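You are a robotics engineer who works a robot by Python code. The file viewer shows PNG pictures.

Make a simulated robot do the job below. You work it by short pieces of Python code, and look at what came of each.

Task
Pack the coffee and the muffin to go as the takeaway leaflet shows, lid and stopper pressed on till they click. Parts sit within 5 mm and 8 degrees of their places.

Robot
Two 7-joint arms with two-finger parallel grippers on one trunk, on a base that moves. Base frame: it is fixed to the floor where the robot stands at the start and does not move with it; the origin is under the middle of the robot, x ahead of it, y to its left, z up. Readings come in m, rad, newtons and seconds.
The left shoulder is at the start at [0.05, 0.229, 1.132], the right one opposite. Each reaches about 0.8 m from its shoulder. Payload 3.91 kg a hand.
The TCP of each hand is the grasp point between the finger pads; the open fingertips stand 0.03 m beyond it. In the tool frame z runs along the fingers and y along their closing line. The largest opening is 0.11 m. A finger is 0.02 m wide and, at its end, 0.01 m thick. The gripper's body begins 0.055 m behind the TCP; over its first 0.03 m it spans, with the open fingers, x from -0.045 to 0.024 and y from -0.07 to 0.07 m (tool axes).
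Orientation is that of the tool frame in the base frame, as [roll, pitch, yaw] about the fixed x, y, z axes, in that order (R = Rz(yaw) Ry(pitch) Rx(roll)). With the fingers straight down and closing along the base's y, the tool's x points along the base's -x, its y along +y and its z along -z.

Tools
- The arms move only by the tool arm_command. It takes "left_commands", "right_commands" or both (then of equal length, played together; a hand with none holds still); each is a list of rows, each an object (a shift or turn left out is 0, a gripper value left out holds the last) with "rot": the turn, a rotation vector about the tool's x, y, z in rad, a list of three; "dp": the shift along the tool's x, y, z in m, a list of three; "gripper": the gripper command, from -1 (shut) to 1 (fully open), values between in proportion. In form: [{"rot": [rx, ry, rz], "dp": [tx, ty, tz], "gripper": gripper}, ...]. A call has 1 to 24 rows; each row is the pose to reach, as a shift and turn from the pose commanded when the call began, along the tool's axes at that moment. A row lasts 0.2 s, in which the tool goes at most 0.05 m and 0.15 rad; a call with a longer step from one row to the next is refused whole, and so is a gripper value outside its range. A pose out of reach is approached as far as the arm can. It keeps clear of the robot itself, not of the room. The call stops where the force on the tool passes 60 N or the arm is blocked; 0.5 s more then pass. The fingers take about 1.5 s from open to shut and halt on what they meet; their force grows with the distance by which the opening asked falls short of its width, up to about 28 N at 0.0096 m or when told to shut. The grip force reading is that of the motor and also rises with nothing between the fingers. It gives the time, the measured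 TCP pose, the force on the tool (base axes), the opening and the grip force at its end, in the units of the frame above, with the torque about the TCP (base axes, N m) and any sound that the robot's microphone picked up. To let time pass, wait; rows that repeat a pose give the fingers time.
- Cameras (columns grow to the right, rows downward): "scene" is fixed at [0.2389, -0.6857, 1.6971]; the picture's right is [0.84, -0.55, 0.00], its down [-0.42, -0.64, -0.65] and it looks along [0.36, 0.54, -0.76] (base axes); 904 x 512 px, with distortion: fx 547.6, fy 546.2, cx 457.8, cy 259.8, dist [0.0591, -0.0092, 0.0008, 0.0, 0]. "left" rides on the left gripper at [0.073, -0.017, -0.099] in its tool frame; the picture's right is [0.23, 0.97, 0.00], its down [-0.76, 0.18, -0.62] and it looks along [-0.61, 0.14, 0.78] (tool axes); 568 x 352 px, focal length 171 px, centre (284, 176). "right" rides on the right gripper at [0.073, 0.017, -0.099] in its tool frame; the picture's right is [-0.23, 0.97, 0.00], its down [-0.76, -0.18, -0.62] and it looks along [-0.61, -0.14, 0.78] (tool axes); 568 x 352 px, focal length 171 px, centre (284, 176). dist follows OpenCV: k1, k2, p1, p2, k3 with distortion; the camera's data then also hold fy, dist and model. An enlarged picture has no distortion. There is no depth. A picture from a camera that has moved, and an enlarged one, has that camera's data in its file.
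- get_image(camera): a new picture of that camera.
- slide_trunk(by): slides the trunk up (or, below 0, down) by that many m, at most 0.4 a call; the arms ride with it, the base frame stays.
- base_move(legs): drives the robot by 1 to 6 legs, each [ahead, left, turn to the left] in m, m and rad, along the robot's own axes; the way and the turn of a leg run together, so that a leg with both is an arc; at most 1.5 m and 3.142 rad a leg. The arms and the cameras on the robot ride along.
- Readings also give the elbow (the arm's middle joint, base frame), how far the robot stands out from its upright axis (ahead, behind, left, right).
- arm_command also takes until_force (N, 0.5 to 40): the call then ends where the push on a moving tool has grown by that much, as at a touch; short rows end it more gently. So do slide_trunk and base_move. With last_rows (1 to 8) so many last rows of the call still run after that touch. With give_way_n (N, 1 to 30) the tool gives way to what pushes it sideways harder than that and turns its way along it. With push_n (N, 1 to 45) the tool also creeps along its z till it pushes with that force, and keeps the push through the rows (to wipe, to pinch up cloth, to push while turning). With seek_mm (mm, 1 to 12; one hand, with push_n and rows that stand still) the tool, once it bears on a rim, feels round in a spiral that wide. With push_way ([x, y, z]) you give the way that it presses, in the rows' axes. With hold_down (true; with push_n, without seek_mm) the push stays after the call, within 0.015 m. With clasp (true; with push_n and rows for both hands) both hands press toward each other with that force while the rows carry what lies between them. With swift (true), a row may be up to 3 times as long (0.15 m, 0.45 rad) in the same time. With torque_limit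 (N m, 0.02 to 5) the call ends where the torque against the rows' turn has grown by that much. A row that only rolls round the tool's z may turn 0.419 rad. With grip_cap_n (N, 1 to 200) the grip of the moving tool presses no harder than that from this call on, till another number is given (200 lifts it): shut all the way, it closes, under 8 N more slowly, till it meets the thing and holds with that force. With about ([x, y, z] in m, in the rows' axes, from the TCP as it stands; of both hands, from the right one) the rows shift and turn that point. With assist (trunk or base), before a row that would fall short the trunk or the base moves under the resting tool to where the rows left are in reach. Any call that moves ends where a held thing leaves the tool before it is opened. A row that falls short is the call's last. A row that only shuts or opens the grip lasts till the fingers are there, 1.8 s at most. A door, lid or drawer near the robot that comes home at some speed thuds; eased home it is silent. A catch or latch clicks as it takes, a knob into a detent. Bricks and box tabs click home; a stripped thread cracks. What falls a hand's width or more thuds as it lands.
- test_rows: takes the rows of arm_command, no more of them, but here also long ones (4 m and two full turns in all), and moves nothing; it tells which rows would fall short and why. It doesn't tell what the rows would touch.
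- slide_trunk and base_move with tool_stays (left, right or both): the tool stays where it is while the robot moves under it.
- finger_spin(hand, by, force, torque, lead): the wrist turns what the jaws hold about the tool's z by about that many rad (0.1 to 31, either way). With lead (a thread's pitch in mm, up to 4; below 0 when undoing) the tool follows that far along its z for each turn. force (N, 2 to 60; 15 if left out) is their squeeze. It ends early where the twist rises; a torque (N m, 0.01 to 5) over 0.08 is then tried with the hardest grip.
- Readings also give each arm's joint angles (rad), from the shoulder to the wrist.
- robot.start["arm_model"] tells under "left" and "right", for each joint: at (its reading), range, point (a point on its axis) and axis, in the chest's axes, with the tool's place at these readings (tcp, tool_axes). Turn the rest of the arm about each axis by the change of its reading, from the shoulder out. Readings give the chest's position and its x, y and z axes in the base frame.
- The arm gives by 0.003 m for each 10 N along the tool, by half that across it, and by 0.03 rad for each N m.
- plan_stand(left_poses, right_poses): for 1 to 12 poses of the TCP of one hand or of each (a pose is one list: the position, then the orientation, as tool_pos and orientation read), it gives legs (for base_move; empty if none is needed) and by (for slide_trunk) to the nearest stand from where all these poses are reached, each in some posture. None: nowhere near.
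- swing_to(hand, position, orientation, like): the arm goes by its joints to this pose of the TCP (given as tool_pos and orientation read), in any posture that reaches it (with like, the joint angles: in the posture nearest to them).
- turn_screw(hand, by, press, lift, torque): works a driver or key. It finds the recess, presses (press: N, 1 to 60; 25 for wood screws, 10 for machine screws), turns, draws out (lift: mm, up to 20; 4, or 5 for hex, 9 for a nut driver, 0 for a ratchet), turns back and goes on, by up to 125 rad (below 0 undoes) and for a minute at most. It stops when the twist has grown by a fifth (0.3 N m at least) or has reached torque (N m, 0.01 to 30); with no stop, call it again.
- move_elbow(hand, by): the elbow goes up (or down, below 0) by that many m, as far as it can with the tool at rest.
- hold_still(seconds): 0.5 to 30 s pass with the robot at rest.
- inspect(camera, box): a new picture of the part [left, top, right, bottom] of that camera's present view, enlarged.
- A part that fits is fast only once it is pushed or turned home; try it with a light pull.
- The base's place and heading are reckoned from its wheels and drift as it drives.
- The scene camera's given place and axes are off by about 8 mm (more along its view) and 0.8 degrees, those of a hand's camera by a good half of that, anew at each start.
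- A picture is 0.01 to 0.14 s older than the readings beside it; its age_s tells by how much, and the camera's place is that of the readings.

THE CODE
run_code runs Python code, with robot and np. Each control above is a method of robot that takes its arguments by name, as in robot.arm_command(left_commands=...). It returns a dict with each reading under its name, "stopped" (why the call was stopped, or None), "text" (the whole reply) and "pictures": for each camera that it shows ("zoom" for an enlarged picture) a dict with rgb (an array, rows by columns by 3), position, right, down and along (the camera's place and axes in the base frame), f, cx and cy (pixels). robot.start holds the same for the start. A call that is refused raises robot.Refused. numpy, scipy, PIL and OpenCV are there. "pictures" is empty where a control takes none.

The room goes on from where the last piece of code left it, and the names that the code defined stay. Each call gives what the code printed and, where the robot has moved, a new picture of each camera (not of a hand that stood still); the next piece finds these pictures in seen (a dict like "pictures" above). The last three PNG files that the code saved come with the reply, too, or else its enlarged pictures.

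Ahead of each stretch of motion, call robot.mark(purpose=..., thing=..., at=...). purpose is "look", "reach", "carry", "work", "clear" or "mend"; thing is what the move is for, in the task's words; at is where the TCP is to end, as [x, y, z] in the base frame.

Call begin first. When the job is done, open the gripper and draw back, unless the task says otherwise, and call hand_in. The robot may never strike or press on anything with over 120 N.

Request:
begin()

```text
The code runs in /workdir/runs/start0.
t: 0.0
left_tool_pos: [0.4684, -0.0169, 1.0703]
left_orientation: [-3.14, 0.0, -3.141]
left_force: [-0.2, -0.6, -0.3]
left_moment: [0.01, 0.01, 0.0]
left_width: 0.1101
left_finger_force: 0.1
left_joint angles: [1.841, 0.148, -1.532, 1.351, -1.325, 1.705, -1.918]
left_elbow: [0.348, 0.2556, 1.2176]
right_tool_pos: [0.311, -0.368, 1.1343]
right_orientation: [-3.141, -0.001, 3.141]
right_force: [-0.4, 0.1, -0.5]
right_moment: [0.0, 0.0, -0.01]
right_width: 0.1102
right_finger_force: 0.1
right_joint angles: [-0.049, 1.854, 0.562, 2.049, -1.066, 1.866, -2.499]
right_elbow: [0.0728, -0.5219, 1.2285]
trunk travel left (down, up): [-0.352, 0.151]
robot x, y, heading: [0.001, -0.003, -0.001]
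stands out: [0.512, 0.295, 0.314, 0.593]
chest position: [0.0005, 0.0009, 1.1325]
chest axes: [[1.0, 0.0, 0.0], [0.0, 1.0, 0.0], [0.0, 0.0, 1.0]]
at 0 s; pictures: scene, right, left
```

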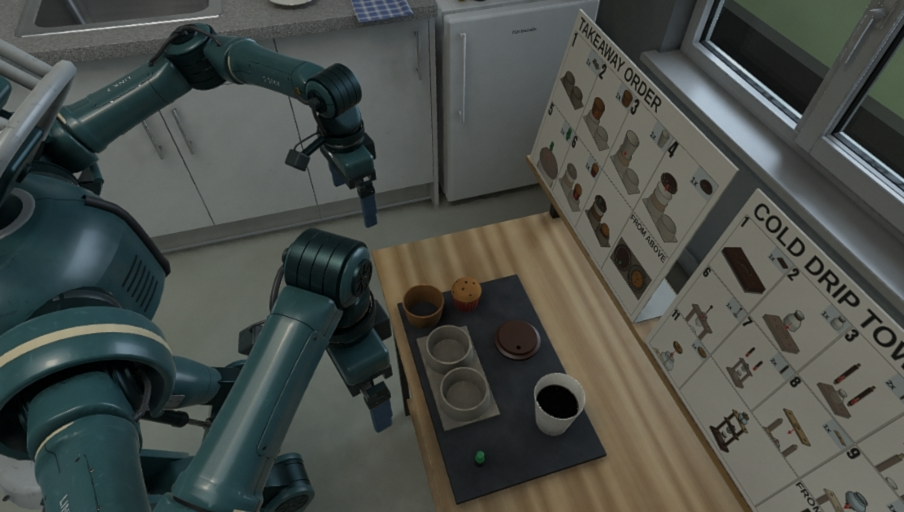

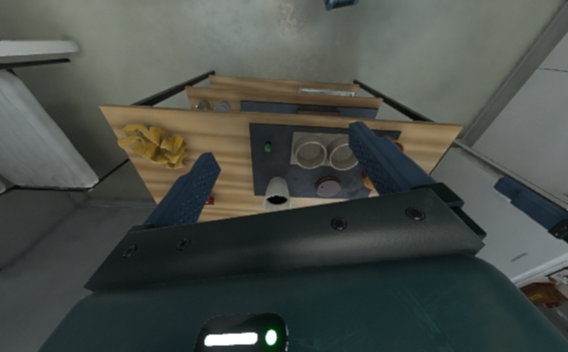

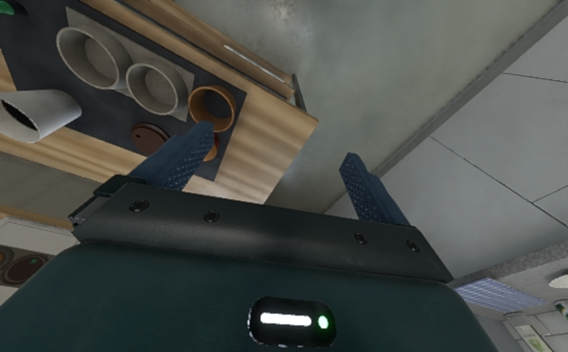

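```python
from PIL import Image
import cv2
def sv(p,name,s=1):
    im=Image.fromarray(p['rgb'] if isinstance(p,dict) else p)
    if s!=1: im=im.resize((int(im.width*s),int(im.height*s)),Image.LANCZOS)
    im.save(name)
r=robot.inspect(camera='scene',box=[520,0,750,170]); Z1=r['pictures']['zoom']; sv(Z1,'a.png')
r=robot.inspect(camera='scene',box=[520,130,750,330]); Z2=r['pictures']['zoom']; sv(Z2,'b.png')
r=robot.inspect(camera='scene',box=[385,260,625,510]); Z3=r['pictures']['zoom']; sv(Z3,'c.png')
print(r['text']); print({k:v for k,v in Z3.items() if k!='rgb'},Z3['rgb'].shape)
print(robot.start.keys()); print(robot.start['arm_model'])
```

```text
2.07 times; it has an f, cx and cy of its own
{'position': array([ 0.2389, -0.6857,  1.6971]), 'right': array([ 0.8351, -0.5501,  0.    ]), 'down': array([-0.419 , -0.636 , -0.6481]), 'along': array([ 0.3565,  0.5412, -0.7616]), 'f': 1135.3, 'cx': 354.9, 'cy': -0.4, 'age_s': 0.041} (513, 904, 3)
dict_keys(['stopped', 'text', 't', 'left_tool_pos', 'left_orientation', 'left_force', 'left_moment', 'left_width', 'left_finger_force', 'left_joint angles', 'left_elbow', 'right_tool_pos', 'right_orientation', 'right_force', 'right_moment', 'right_width', 'right_finger_force', 'right_joint angles', 'right_elbow', 'trunk travel left (down, up)', 'robot x, y, heading', 'stands out', 'chest position', 'chest axes', 'pictures', 'arm_model'])
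{'left': {'at': [1.84167, 0.14905, -1.5317, 1.35106, -1.3247, 1.70431, -1.91777], 'range': [[-1.15192, 2.96706], [-0.40143, 2.56563], [-2.56563, 2.56563], [0.03491, 2.51327], [-2.86234, 2.86234], [-2.00713, 2.00713], [-3.00197, 3.00197]], 'point': [[0.05, 0.1646, 0.0], [0.05, 0.229, 0.0], [0.1386, 0.2428, 0.0246], [0.348, 0.2553, 0.0836], [0.3984, 0.173, 0.1012], [0.4672, -0.0171, 0.1284], [0.4672, -0.0171, 0.0734]], 'axis': [[0.0, -1.0, 0.0], [-0.2677, 0.0, 0.9635], [-0.9528, -0.1486, -0.2647], [0.273, -0.0386, -0.9612], [-0.3371, 0.932, -0.1332], [0.9404, 0.3401, 0.0], [0.0, 0.0, 1.0]], 'slides': [False, False, False, False, False, False, False], 'tcp': [0.4672, -0.0171, -0.0616], 'tool_axes': [[-1.0, -0.0001, 0.0], [-0.0001, 1.0, 0.0], [0.0, 0.0, -1.0]]}, 'right': {'at': [-0.04817, 1.85371, 0.56235, 2.04867, -1.0657, 1.86576, -2.49879], 'range': [[-1.15192, 2.96706], [-0.40143, 2.56563], [-2.56563, 2.56563], [0.03491, 2.51327], [-2.86234, 2.86234], [-2.00713, 2.00713], [-3.00197, 3.00197]], 'point': [[0.05, -0.1646, 0.0], [0.05, -0.229, 0.0], [0.0512, -0.3183, 0.0259], [0.0716, -0.5237, 0.0959], [0.1533, -0.4843, 0.133], [0.3096, -0.3673, 0.1921], [0.3096, -0.3673, 0.1371]], 'axis': [[0.0, -1.0, 0.0], [-0.9988, 0.0, 0.0481], [0.0134, -0.9602, 0.2789], [-0.4934, 0.2362, 0.8371], [0.7661, 0.5737, 0.2897], [-0.5992, 0.8006, -0.001], [-0.0002, -0.0014, -1.0]], 'slides': [False, False, False, False, False, False, False], 'tcp': [0.3096, -0.3675, 0.0021], 'tool_axes': [[-1.0, 0.0003, 0.0002], [0.0003, 1.0, -0.0014], [-0.0002, -0.0014, -1.0]]}}
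at 0 s; pictures: a.png, b.png, c.png
```

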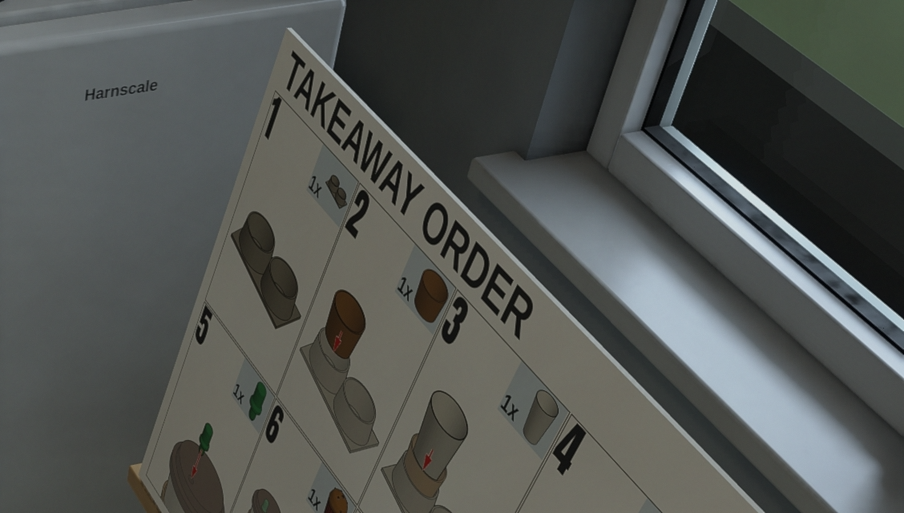

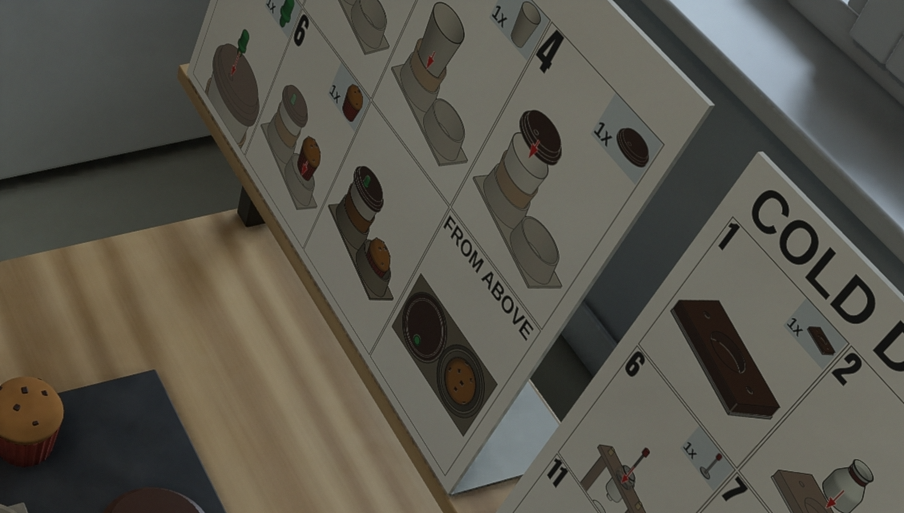

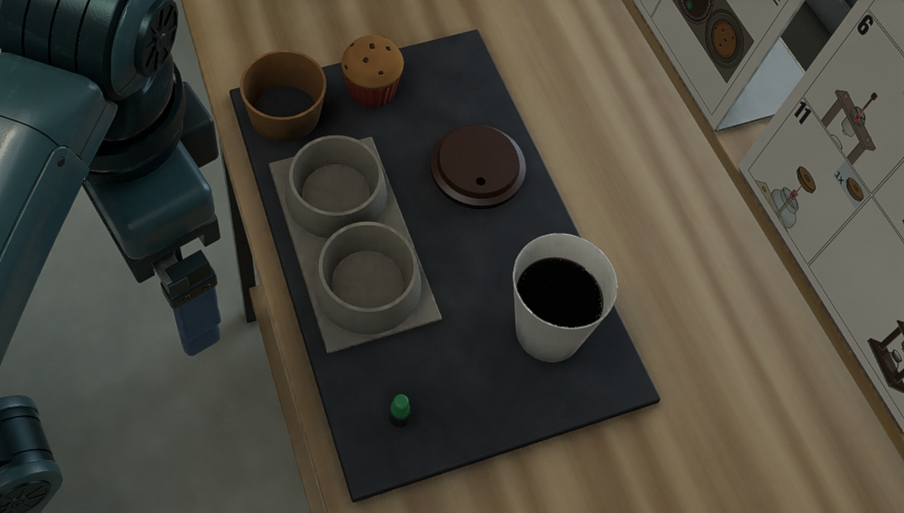

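```python
S0=robot.start['pictures']['scene']
print({k:v for k,v in S0.items() if k!='rgb'})
def proj(p,X):
    X=np.atleast_2d(np.array(X,float))-p['position']
    x=X@p['right']/(X@p['along']); y=X@p['down']/(X@p['along'])
    if 'dist' in p and p['dist'] is not None:
        k1,k2,p1,p2,k3=p['dist']; r2=x*x+y*y; d=1+k1*r2+k2*r2*r2+k3*r2**3
        x,y=x*d+2*p1*x*y+p2*(r2+2*x*x), y*d+p1*(r2+2*y*y)+2*p2*x*y
    return np.stack([p['cx']+p['f']*x,p['cy']+p.get('fy',p['f'])*y],-1)
def ray(p,uv):
    x=(uv[0]-p['cx'])/p['f']; y=(uv[1]-p['cy'])/p.get('fy',p['f'])
    if 'dist' in p and p['dist'] is not None:
        K=np.array([[p['f'],0,p['cx']],[0,p.get('fy',p['f']),p['cy']],[0,0,1]])
        x,y=cv2.undistortPoints(np.array([[uv]],float),K,np.array(p['dist'],float))[0,0]
    d=np.array(p['along'])+x*np.array(p['right'])+y*np.array(p['down'])
    return np.array(p['position']),d/np.linalg.norm(d)
def onz(p,uv,z):
    o,d=ray(p,uv); return o+d*(z-o[2])/d[2]
def tri(*obs):
    A=np.zeros((3,3));b=np.zeros(3)
    rs=[ray(p,uv) for p,uv in obs]
    for o,d in rs:
        M=np.eye(3)-np.outer(d,d);A+=M;b+=M@o
    X=np.linalg.solve(A,b)
    return X,[np.linalg.norm(np.cross(X-o,d)) for o,d in rs]
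def zoom(cam,box):
    return robot.inspect(camera=cam,box=[int(b) for b in box])['pictures']['zoom']
def rays(p,U,V):
    return p['along']+((U-p['cx'])/p['f'])[...,None]*p['right']+((V-p['cy'])/p['f'])[...,None]*p['down']
# leaflet homography on normalised rays
cor=[ray(Z1,(290,28))[1],ray(Z2,(714,103))[1],ray(Z2,(451,494))[1],ray(Z2,(190,68))[1]]
def nrm(d): return [d@S0['right']/(d@S0['along']),d@S0['down']/(d@S0['along'])]
W,Hh=1800,1300
Hm=cv2.getPerspectiveTransform(np.float32([[0,0],[W,0],[W,Hh],[0,Hh]]),np.float32([nrm(d) for d in cor]))
U,V=np.meshgrid(np.arange(W),np.arange(Hh))
q=np.stack([U,V,np.ones_like(U)],-1)@Hm.T; q=q/q[...,2:]
D=S0['along']+q[...,:1]*S0['right']+q[...,1:2]*S0['down']
out=np.zeros((Hh,W,3)); wt=np.zeros((Hh,W))
for x0 in (520,600):
  for y0 in (0,60,120,180,240):
    z=zoom('scene',[x0,y0,x0+150,y0+85])
    uv=proj(z,(D.reshape(-1,3)+z['position'])).reshape(Hh,W,2).astype(np.float32)
    im=cv2.remap(z['rgb'],uv[...,0],uv[...,1],cv2.INTER_CUBIC)
    m=(uv[...,0]>3)&(uv[...,0]<z['rgb'].shape[1]-4)&(uv[...,1]>3)&(uv[...,1]<z['rgb'].shape[0]-4)
    out+=im*m[...,None]; wt+=m
out=np.clip(out/np.maximum(wt,1)[...,None]*1.7,0,255).astype(np.uint8)
sv(out,'a.png')
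sv(out[650:,:900],'b.png',1.6); sv(out[650:,900:],'c.png',1.6)
LEAF=out
```

```text
{'position': array([ 0.2389, -0.6857,  1.6971]), 'right': array([ 0.8351, -0.5501,  0.    ]), 'down': array([-0.419 , -0.636 , -0.6481]), 'along': array([ 0.3565,  0.5412, -0.7616]), 'f': 547.6, 'cx': 457.8, 'cy': 259.8, 'fy': 546.2, 'dist': array([ 0.0591, -0.0092,  0.0008,  0.    ,  0.    ]), 'model': 'radial', 'age_s': 0.041}
at 0 s; pictures: a.png, b.png, c.png
```

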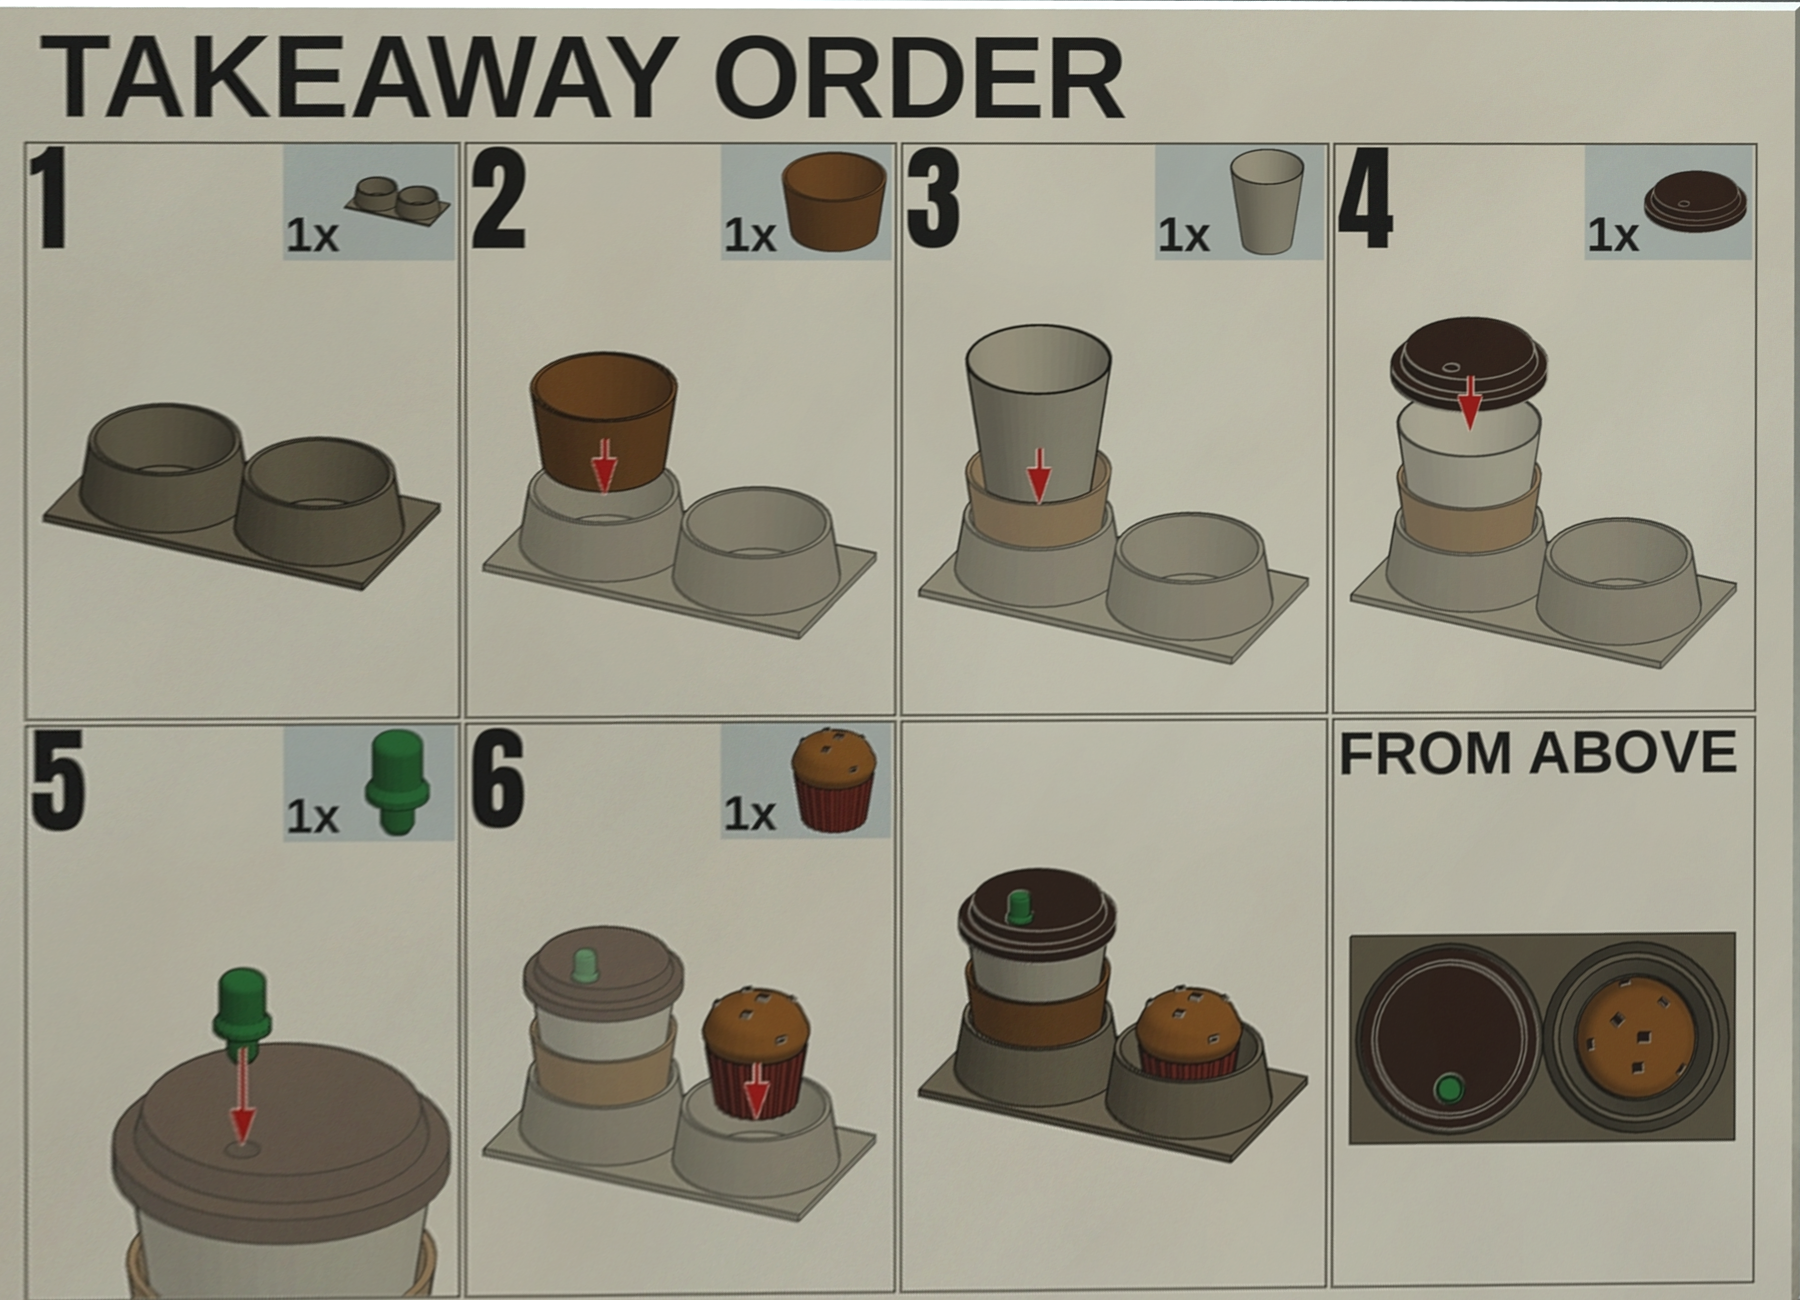

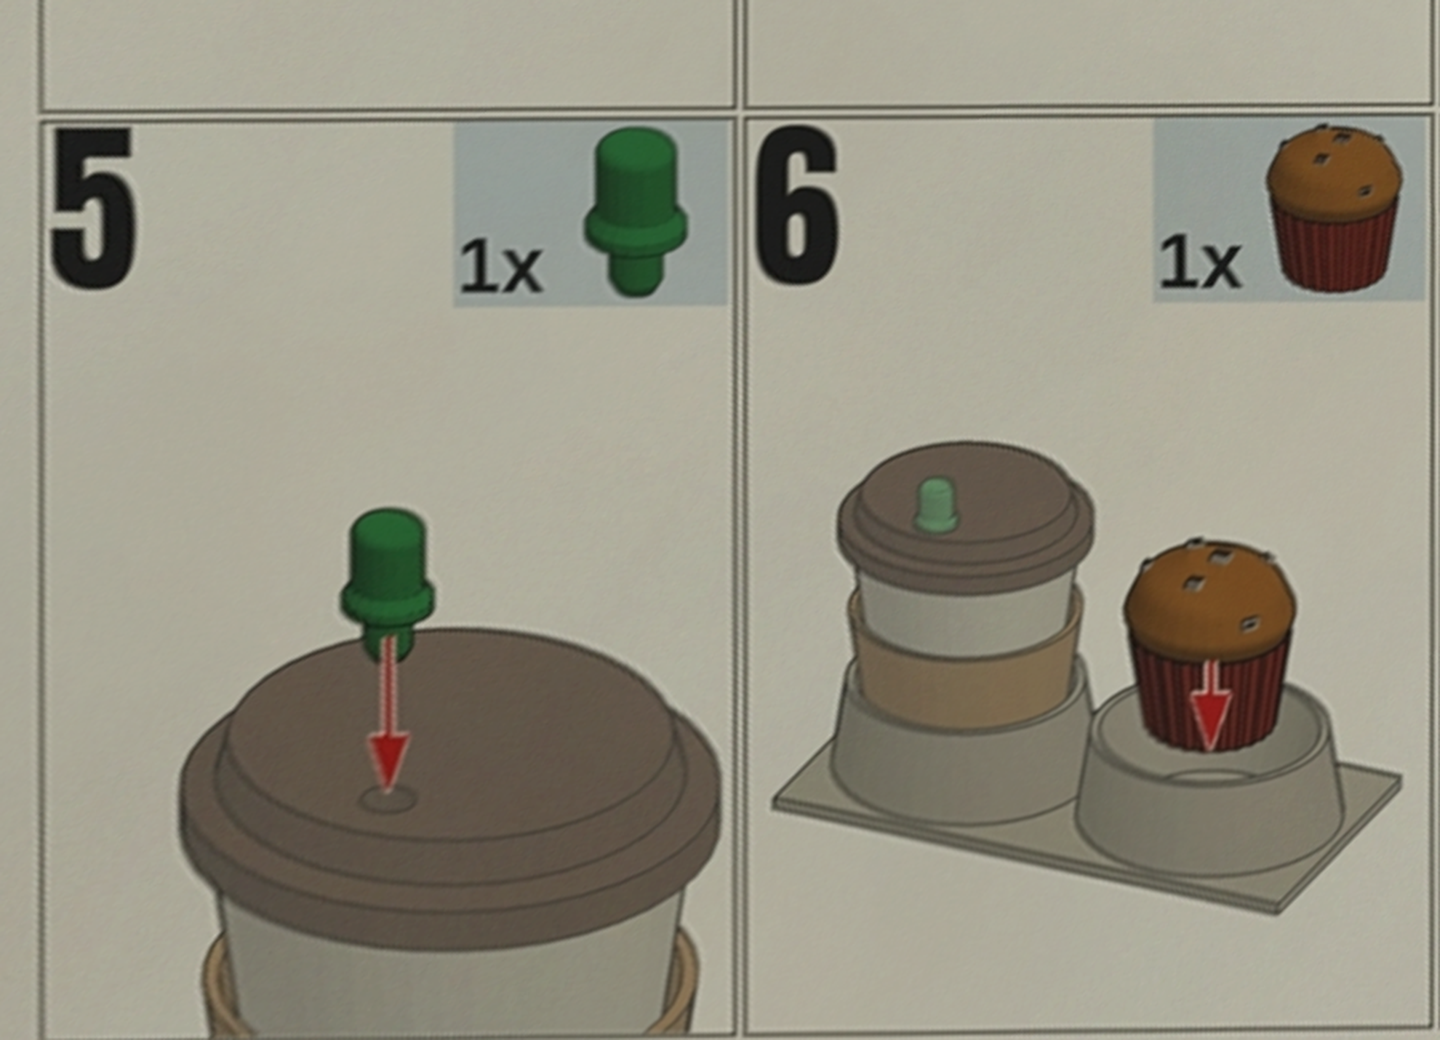

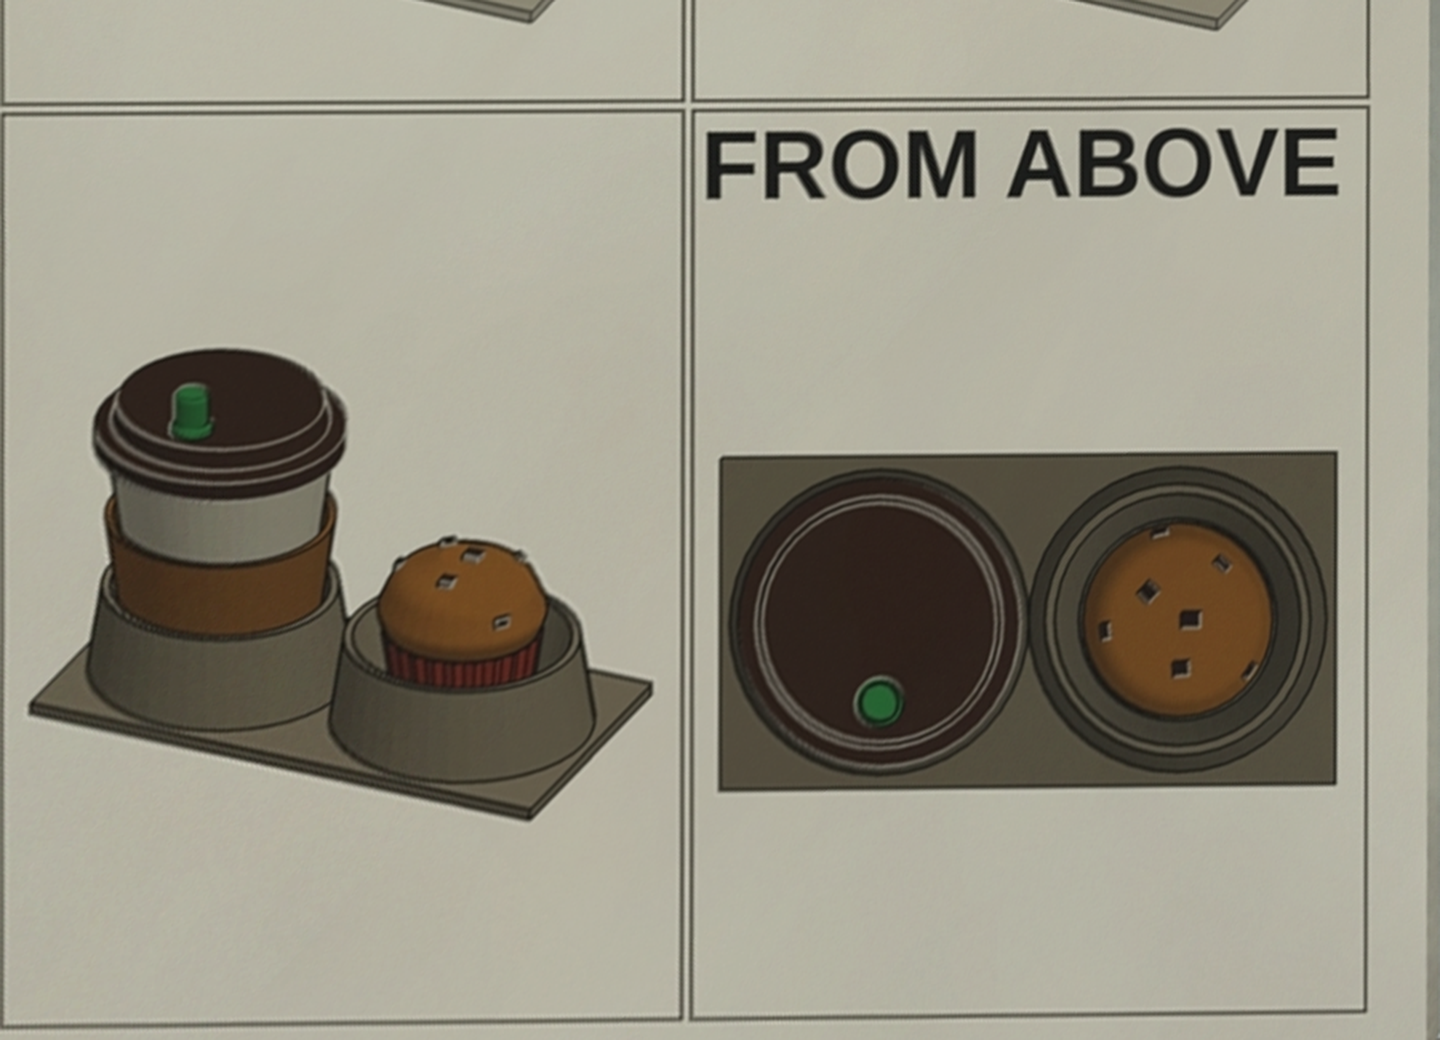

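```python
def br(p,g=0.65):
    return (255*(p['rgb']/255.)**g).astype(np.uint8)
R1=zoom('right',[240,110,420,220]); L1=zoom('left',[0,0,270,170]); L2=zoom('left',[110,55,270,165])
sv(br(R1),'a.png',2); sv(br(L1),'b.png',2); sv(br(L2),'c.png',2)
for z in (R1,L1,L2): print({k:v for k,v in z.items() if k!='rgb'},z['rgb'].shape)
```

```text
{'position': array([ 0.237 , -0.3509,  1.2334]), 'right': array([ 0.227 ,  0.9739, -0.0034]), 'down': array([ 0.7625, -0.1755,  0.6228]), 'along': array([ 0.6059, -0.144 , -0.7824]), 'f': 539.9, 'cx': 138.8, 'cy': 210.7, 'age_s': 0.044} (352, 568, 3)
{'position': array([ 0.3931, -0.0341,  1.1677]), 'right': array([-2.271e-01,  9.739e-01, -7.000e-04]), 'down': array([0.7609, 0.1779, 0.6241]), 'along': array([ 0.6079,  0.1412, -0.7814]), 'f': 354.3, 'cx': 588.0, 'cy': 364.4, 'age_s': 0.035} (352, 568, 3)
{'position': array([ 0.3931, -0.0341,  1.1677]), 'right': array([-2.271e-01,  9.739e-01, -7.000e-04]), 'down': array([0.7609, 0.1779, 0.6241]), 'along': array([ 0.6079,  0.1412, -0.7814]), 'f': 547.5, 'cx': 584.8, 'cy': 387.2, 'age_s': 0.035} (352, 568, 3)
at 0 s; pictures: a.png, b.png, c.png
```

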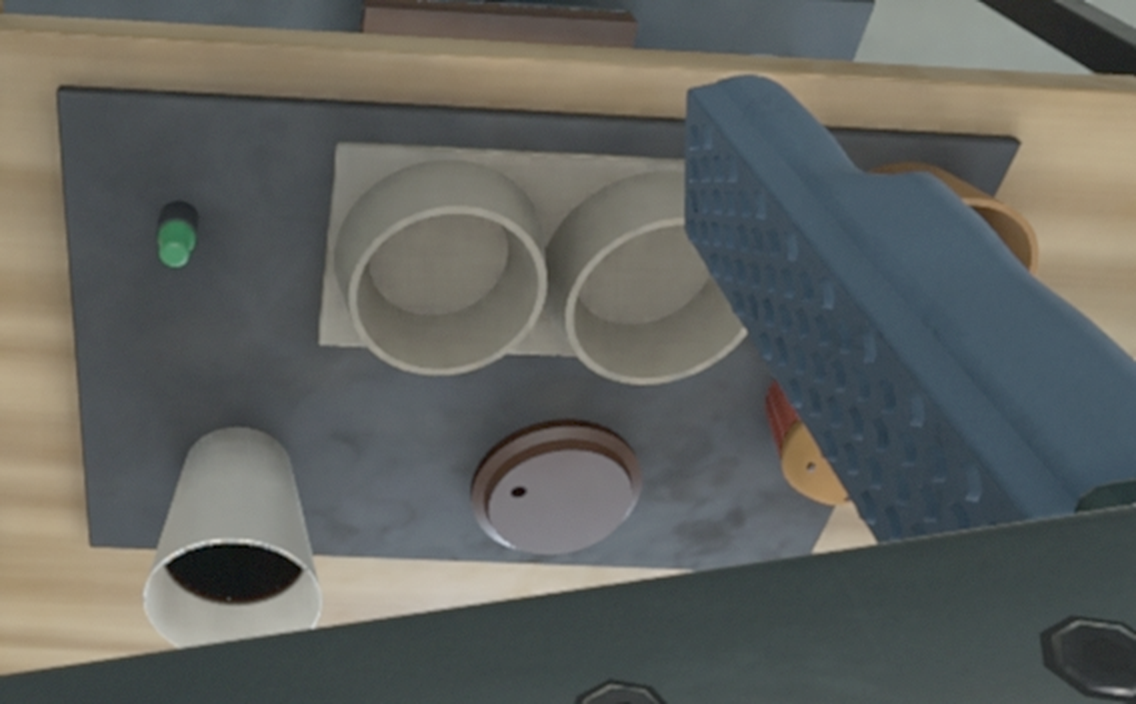

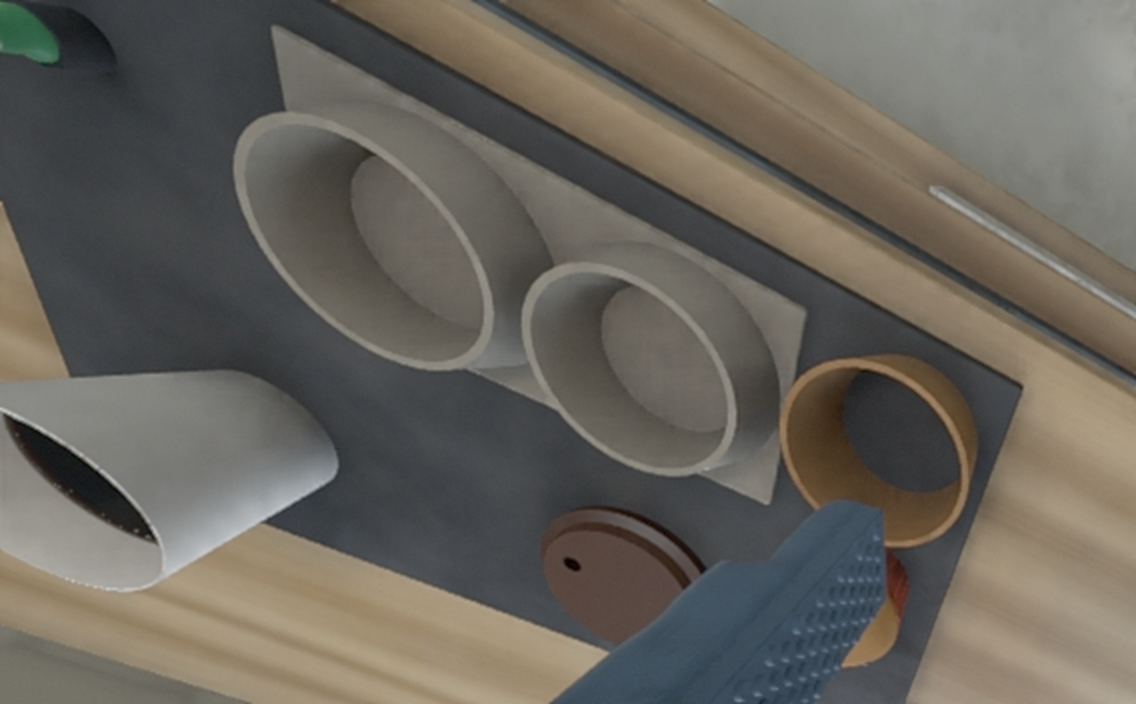

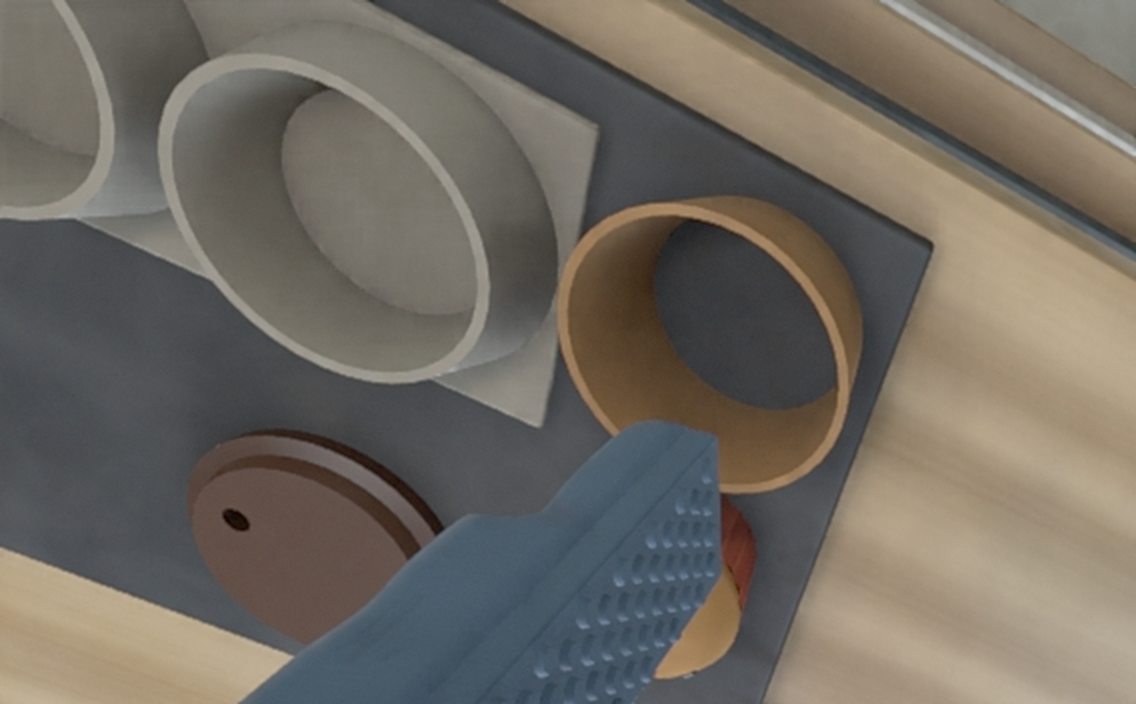

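```python
SA=zoom('scene',[390,268,550,368]); SB=zoom('scene',[390,320,590,440]); SC=zoom('scene',[430,420,580,505])
sv(br(SA),'a.png',2); sv(br(SB),'b.png',2); sv(br(SC),'c.png',2)
for z in (SA,SB,SC): print({k:v for k,v in z.items() if k!='rgb'},z['rgb'].shape)
```

```text
{'position': array([ 0.2389, -0.6857,  1.6971]), 'right': array([ 0.8351, -0.5501,  0.    ]), 'down': array([-0.419 , -0.636 , -0.6481]), 'along': array([ 0.3565,  0.5412, -0.7616]), 'f': 2810.2, 'cx': 389.7, 'cy': -42.1, 'age_s': 0.041} (513, 904, 3)
{'position': array([ 0.2389, -0.6857,  1.6971]), 'right': array([ 0.8351, -0.5501,  0.    ]), 'down': array([-0.419 , -0.636 , -0.6481]), 'along': array([ 0.3565,  0.5412, -0.7616]), 'f': 2353.9, 'cx': 314.5, 'cy': -258.3, 'age_s': 0.041} (513, 904, 3)
{'position': array([ 0.2389, -0.6857,  1.6971]), 'right': array([ 0.8351, -0.5501,  0.    ]), 'down': array([-0.419 , -0.636 , -0.6481]), 'along': array([ 0.3565,  0.5412, -0.7616]), 'f': 3326.2, 'cx': 167.8, 'cy': -964.5, 'age_s': 0.041} (513, 904, 3)
at 0 s; pictures: a.png, b.png, c.png
```

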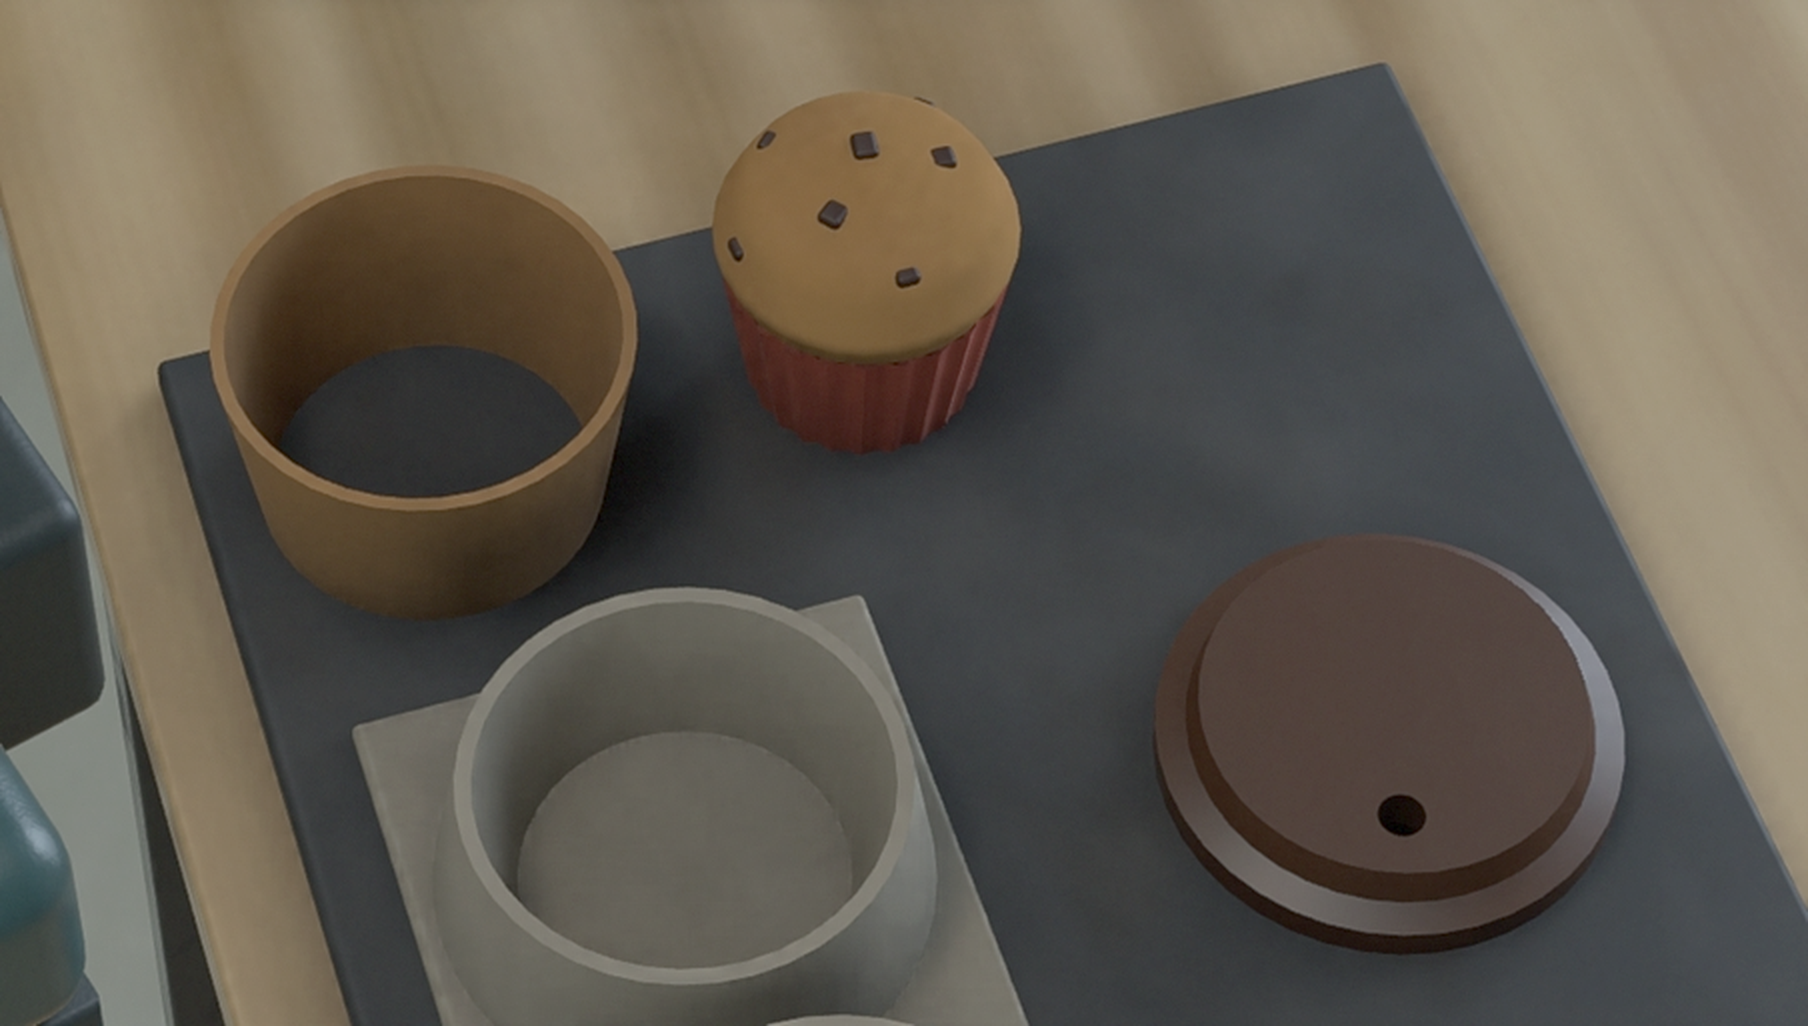

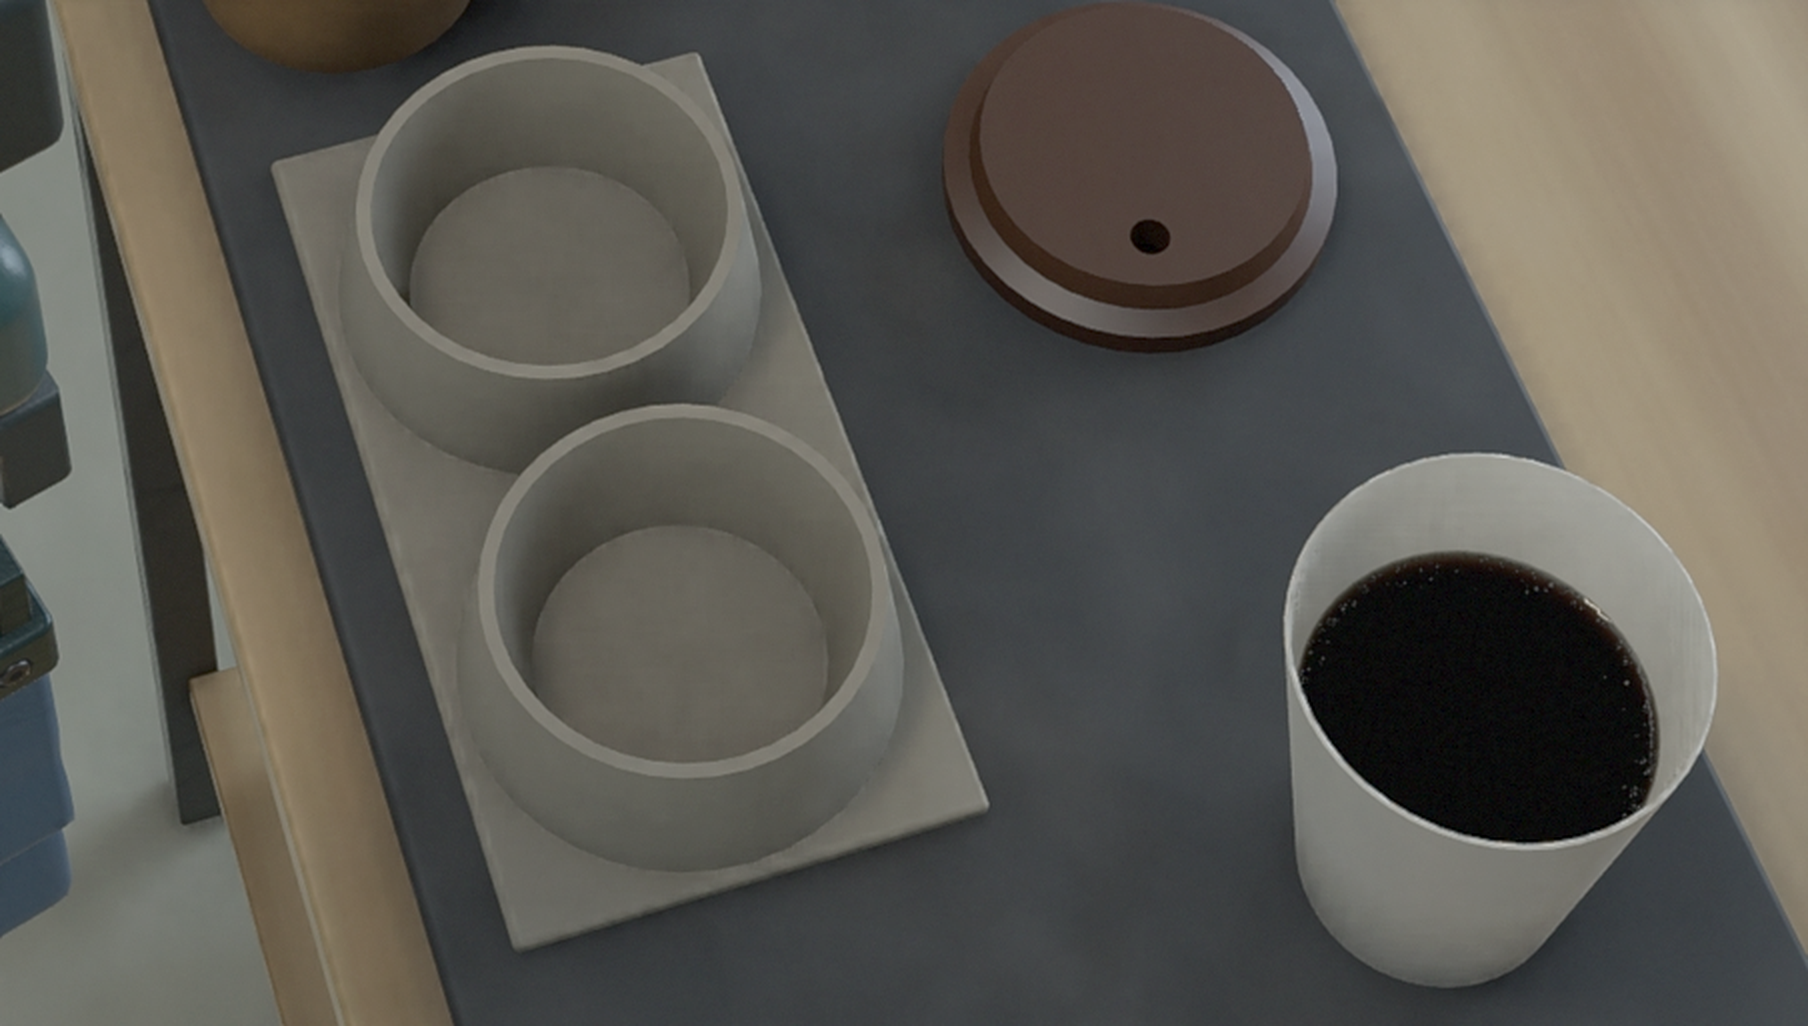

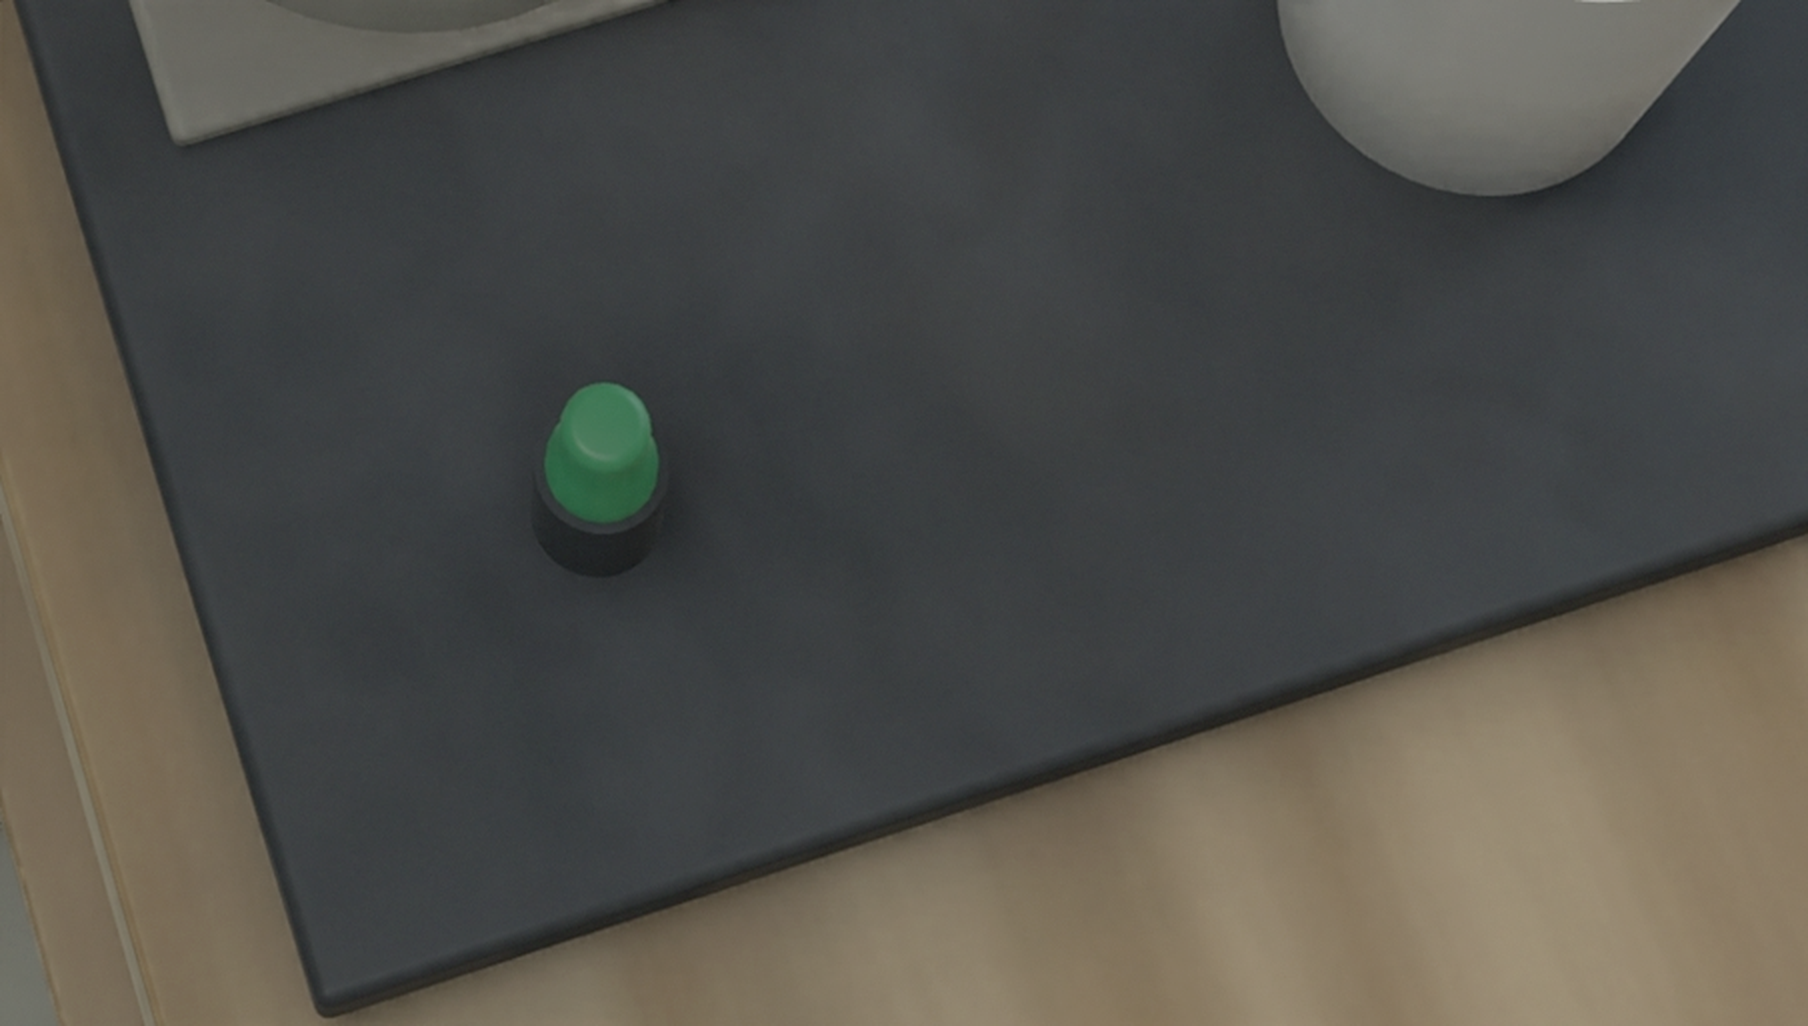

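```python
h=lambda u,v:(u/2,v/2)
PT={
'matA':[(SC,h(322,1000)),(R1,h(60,90))],
'matB':[(SA,h(161,365)),(R1,h(1020,142)),(L1,h(1023,385)),(L2,h(933,245))],
'matD':[(R1,h(90,546)),(Z3,(660,399))],
'cNR':[(SB,h(518,947)),(R1,h(337,144)),(L1,h(273,27))],
'cNL':[(SB,h(273,163)),(SA,h(354,729)),(L1,h(806,310)),(L2,h(598,126))],
'cFL':[(SB,h(697,54)),(SA,h(862,596)),(L1,h(769,503)),(L2,h(541,427))],
'cFR':[(SB,h(988,804)),(R1,h(319,344))],
'hole':[(SA,h(1402,815)),(SB,h(1150,236)),(R1,h(518,491)),(L1,h(571,564)),(L2,h(236,519))],
'stop':[(SC,h(605,421)),(R1,h(174,254))]}
np.set_printoptions(precision=4,suppress=True,linewidth=150)
for k,o in PT.items():
    X,e=tri(*o); print(k,X,np.array(e))
```

```text
matA [ 0.3766 -0.4693  0.8282] [0.0038 0.0038]
matB [ 0.4911 -0.0868  0.8053] [0.0042 0.0055 0.0019 0.0014]
matD [ 0.6154 -0.5396  0.8283] [0.0045 0.0045]
cNR [ 0.4285 -0.3638  0.8103] [0.0059 0.0077 0.003 ]
cNL [ 0.4785 -0.1792  0.8146] [0.0007 0.0005 0.0004 0.0007]
cFL [ 0.5731 -0.2059  0.8132] [0.0001 0.0005 0.0005 0.0001]
cFR [ 0.5129 -0.3944  0.832 ] [0.0042 0.0042]
hole [ 0.6246 -0.3075  0.8245] [0.0033 0.0035 0.0096 0.0018 0.0021]
stop [ 0.44   -0.439   0.8587] [0.0043 0.0043]
at 0 s; pictures: none, as the robot has not moved
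```

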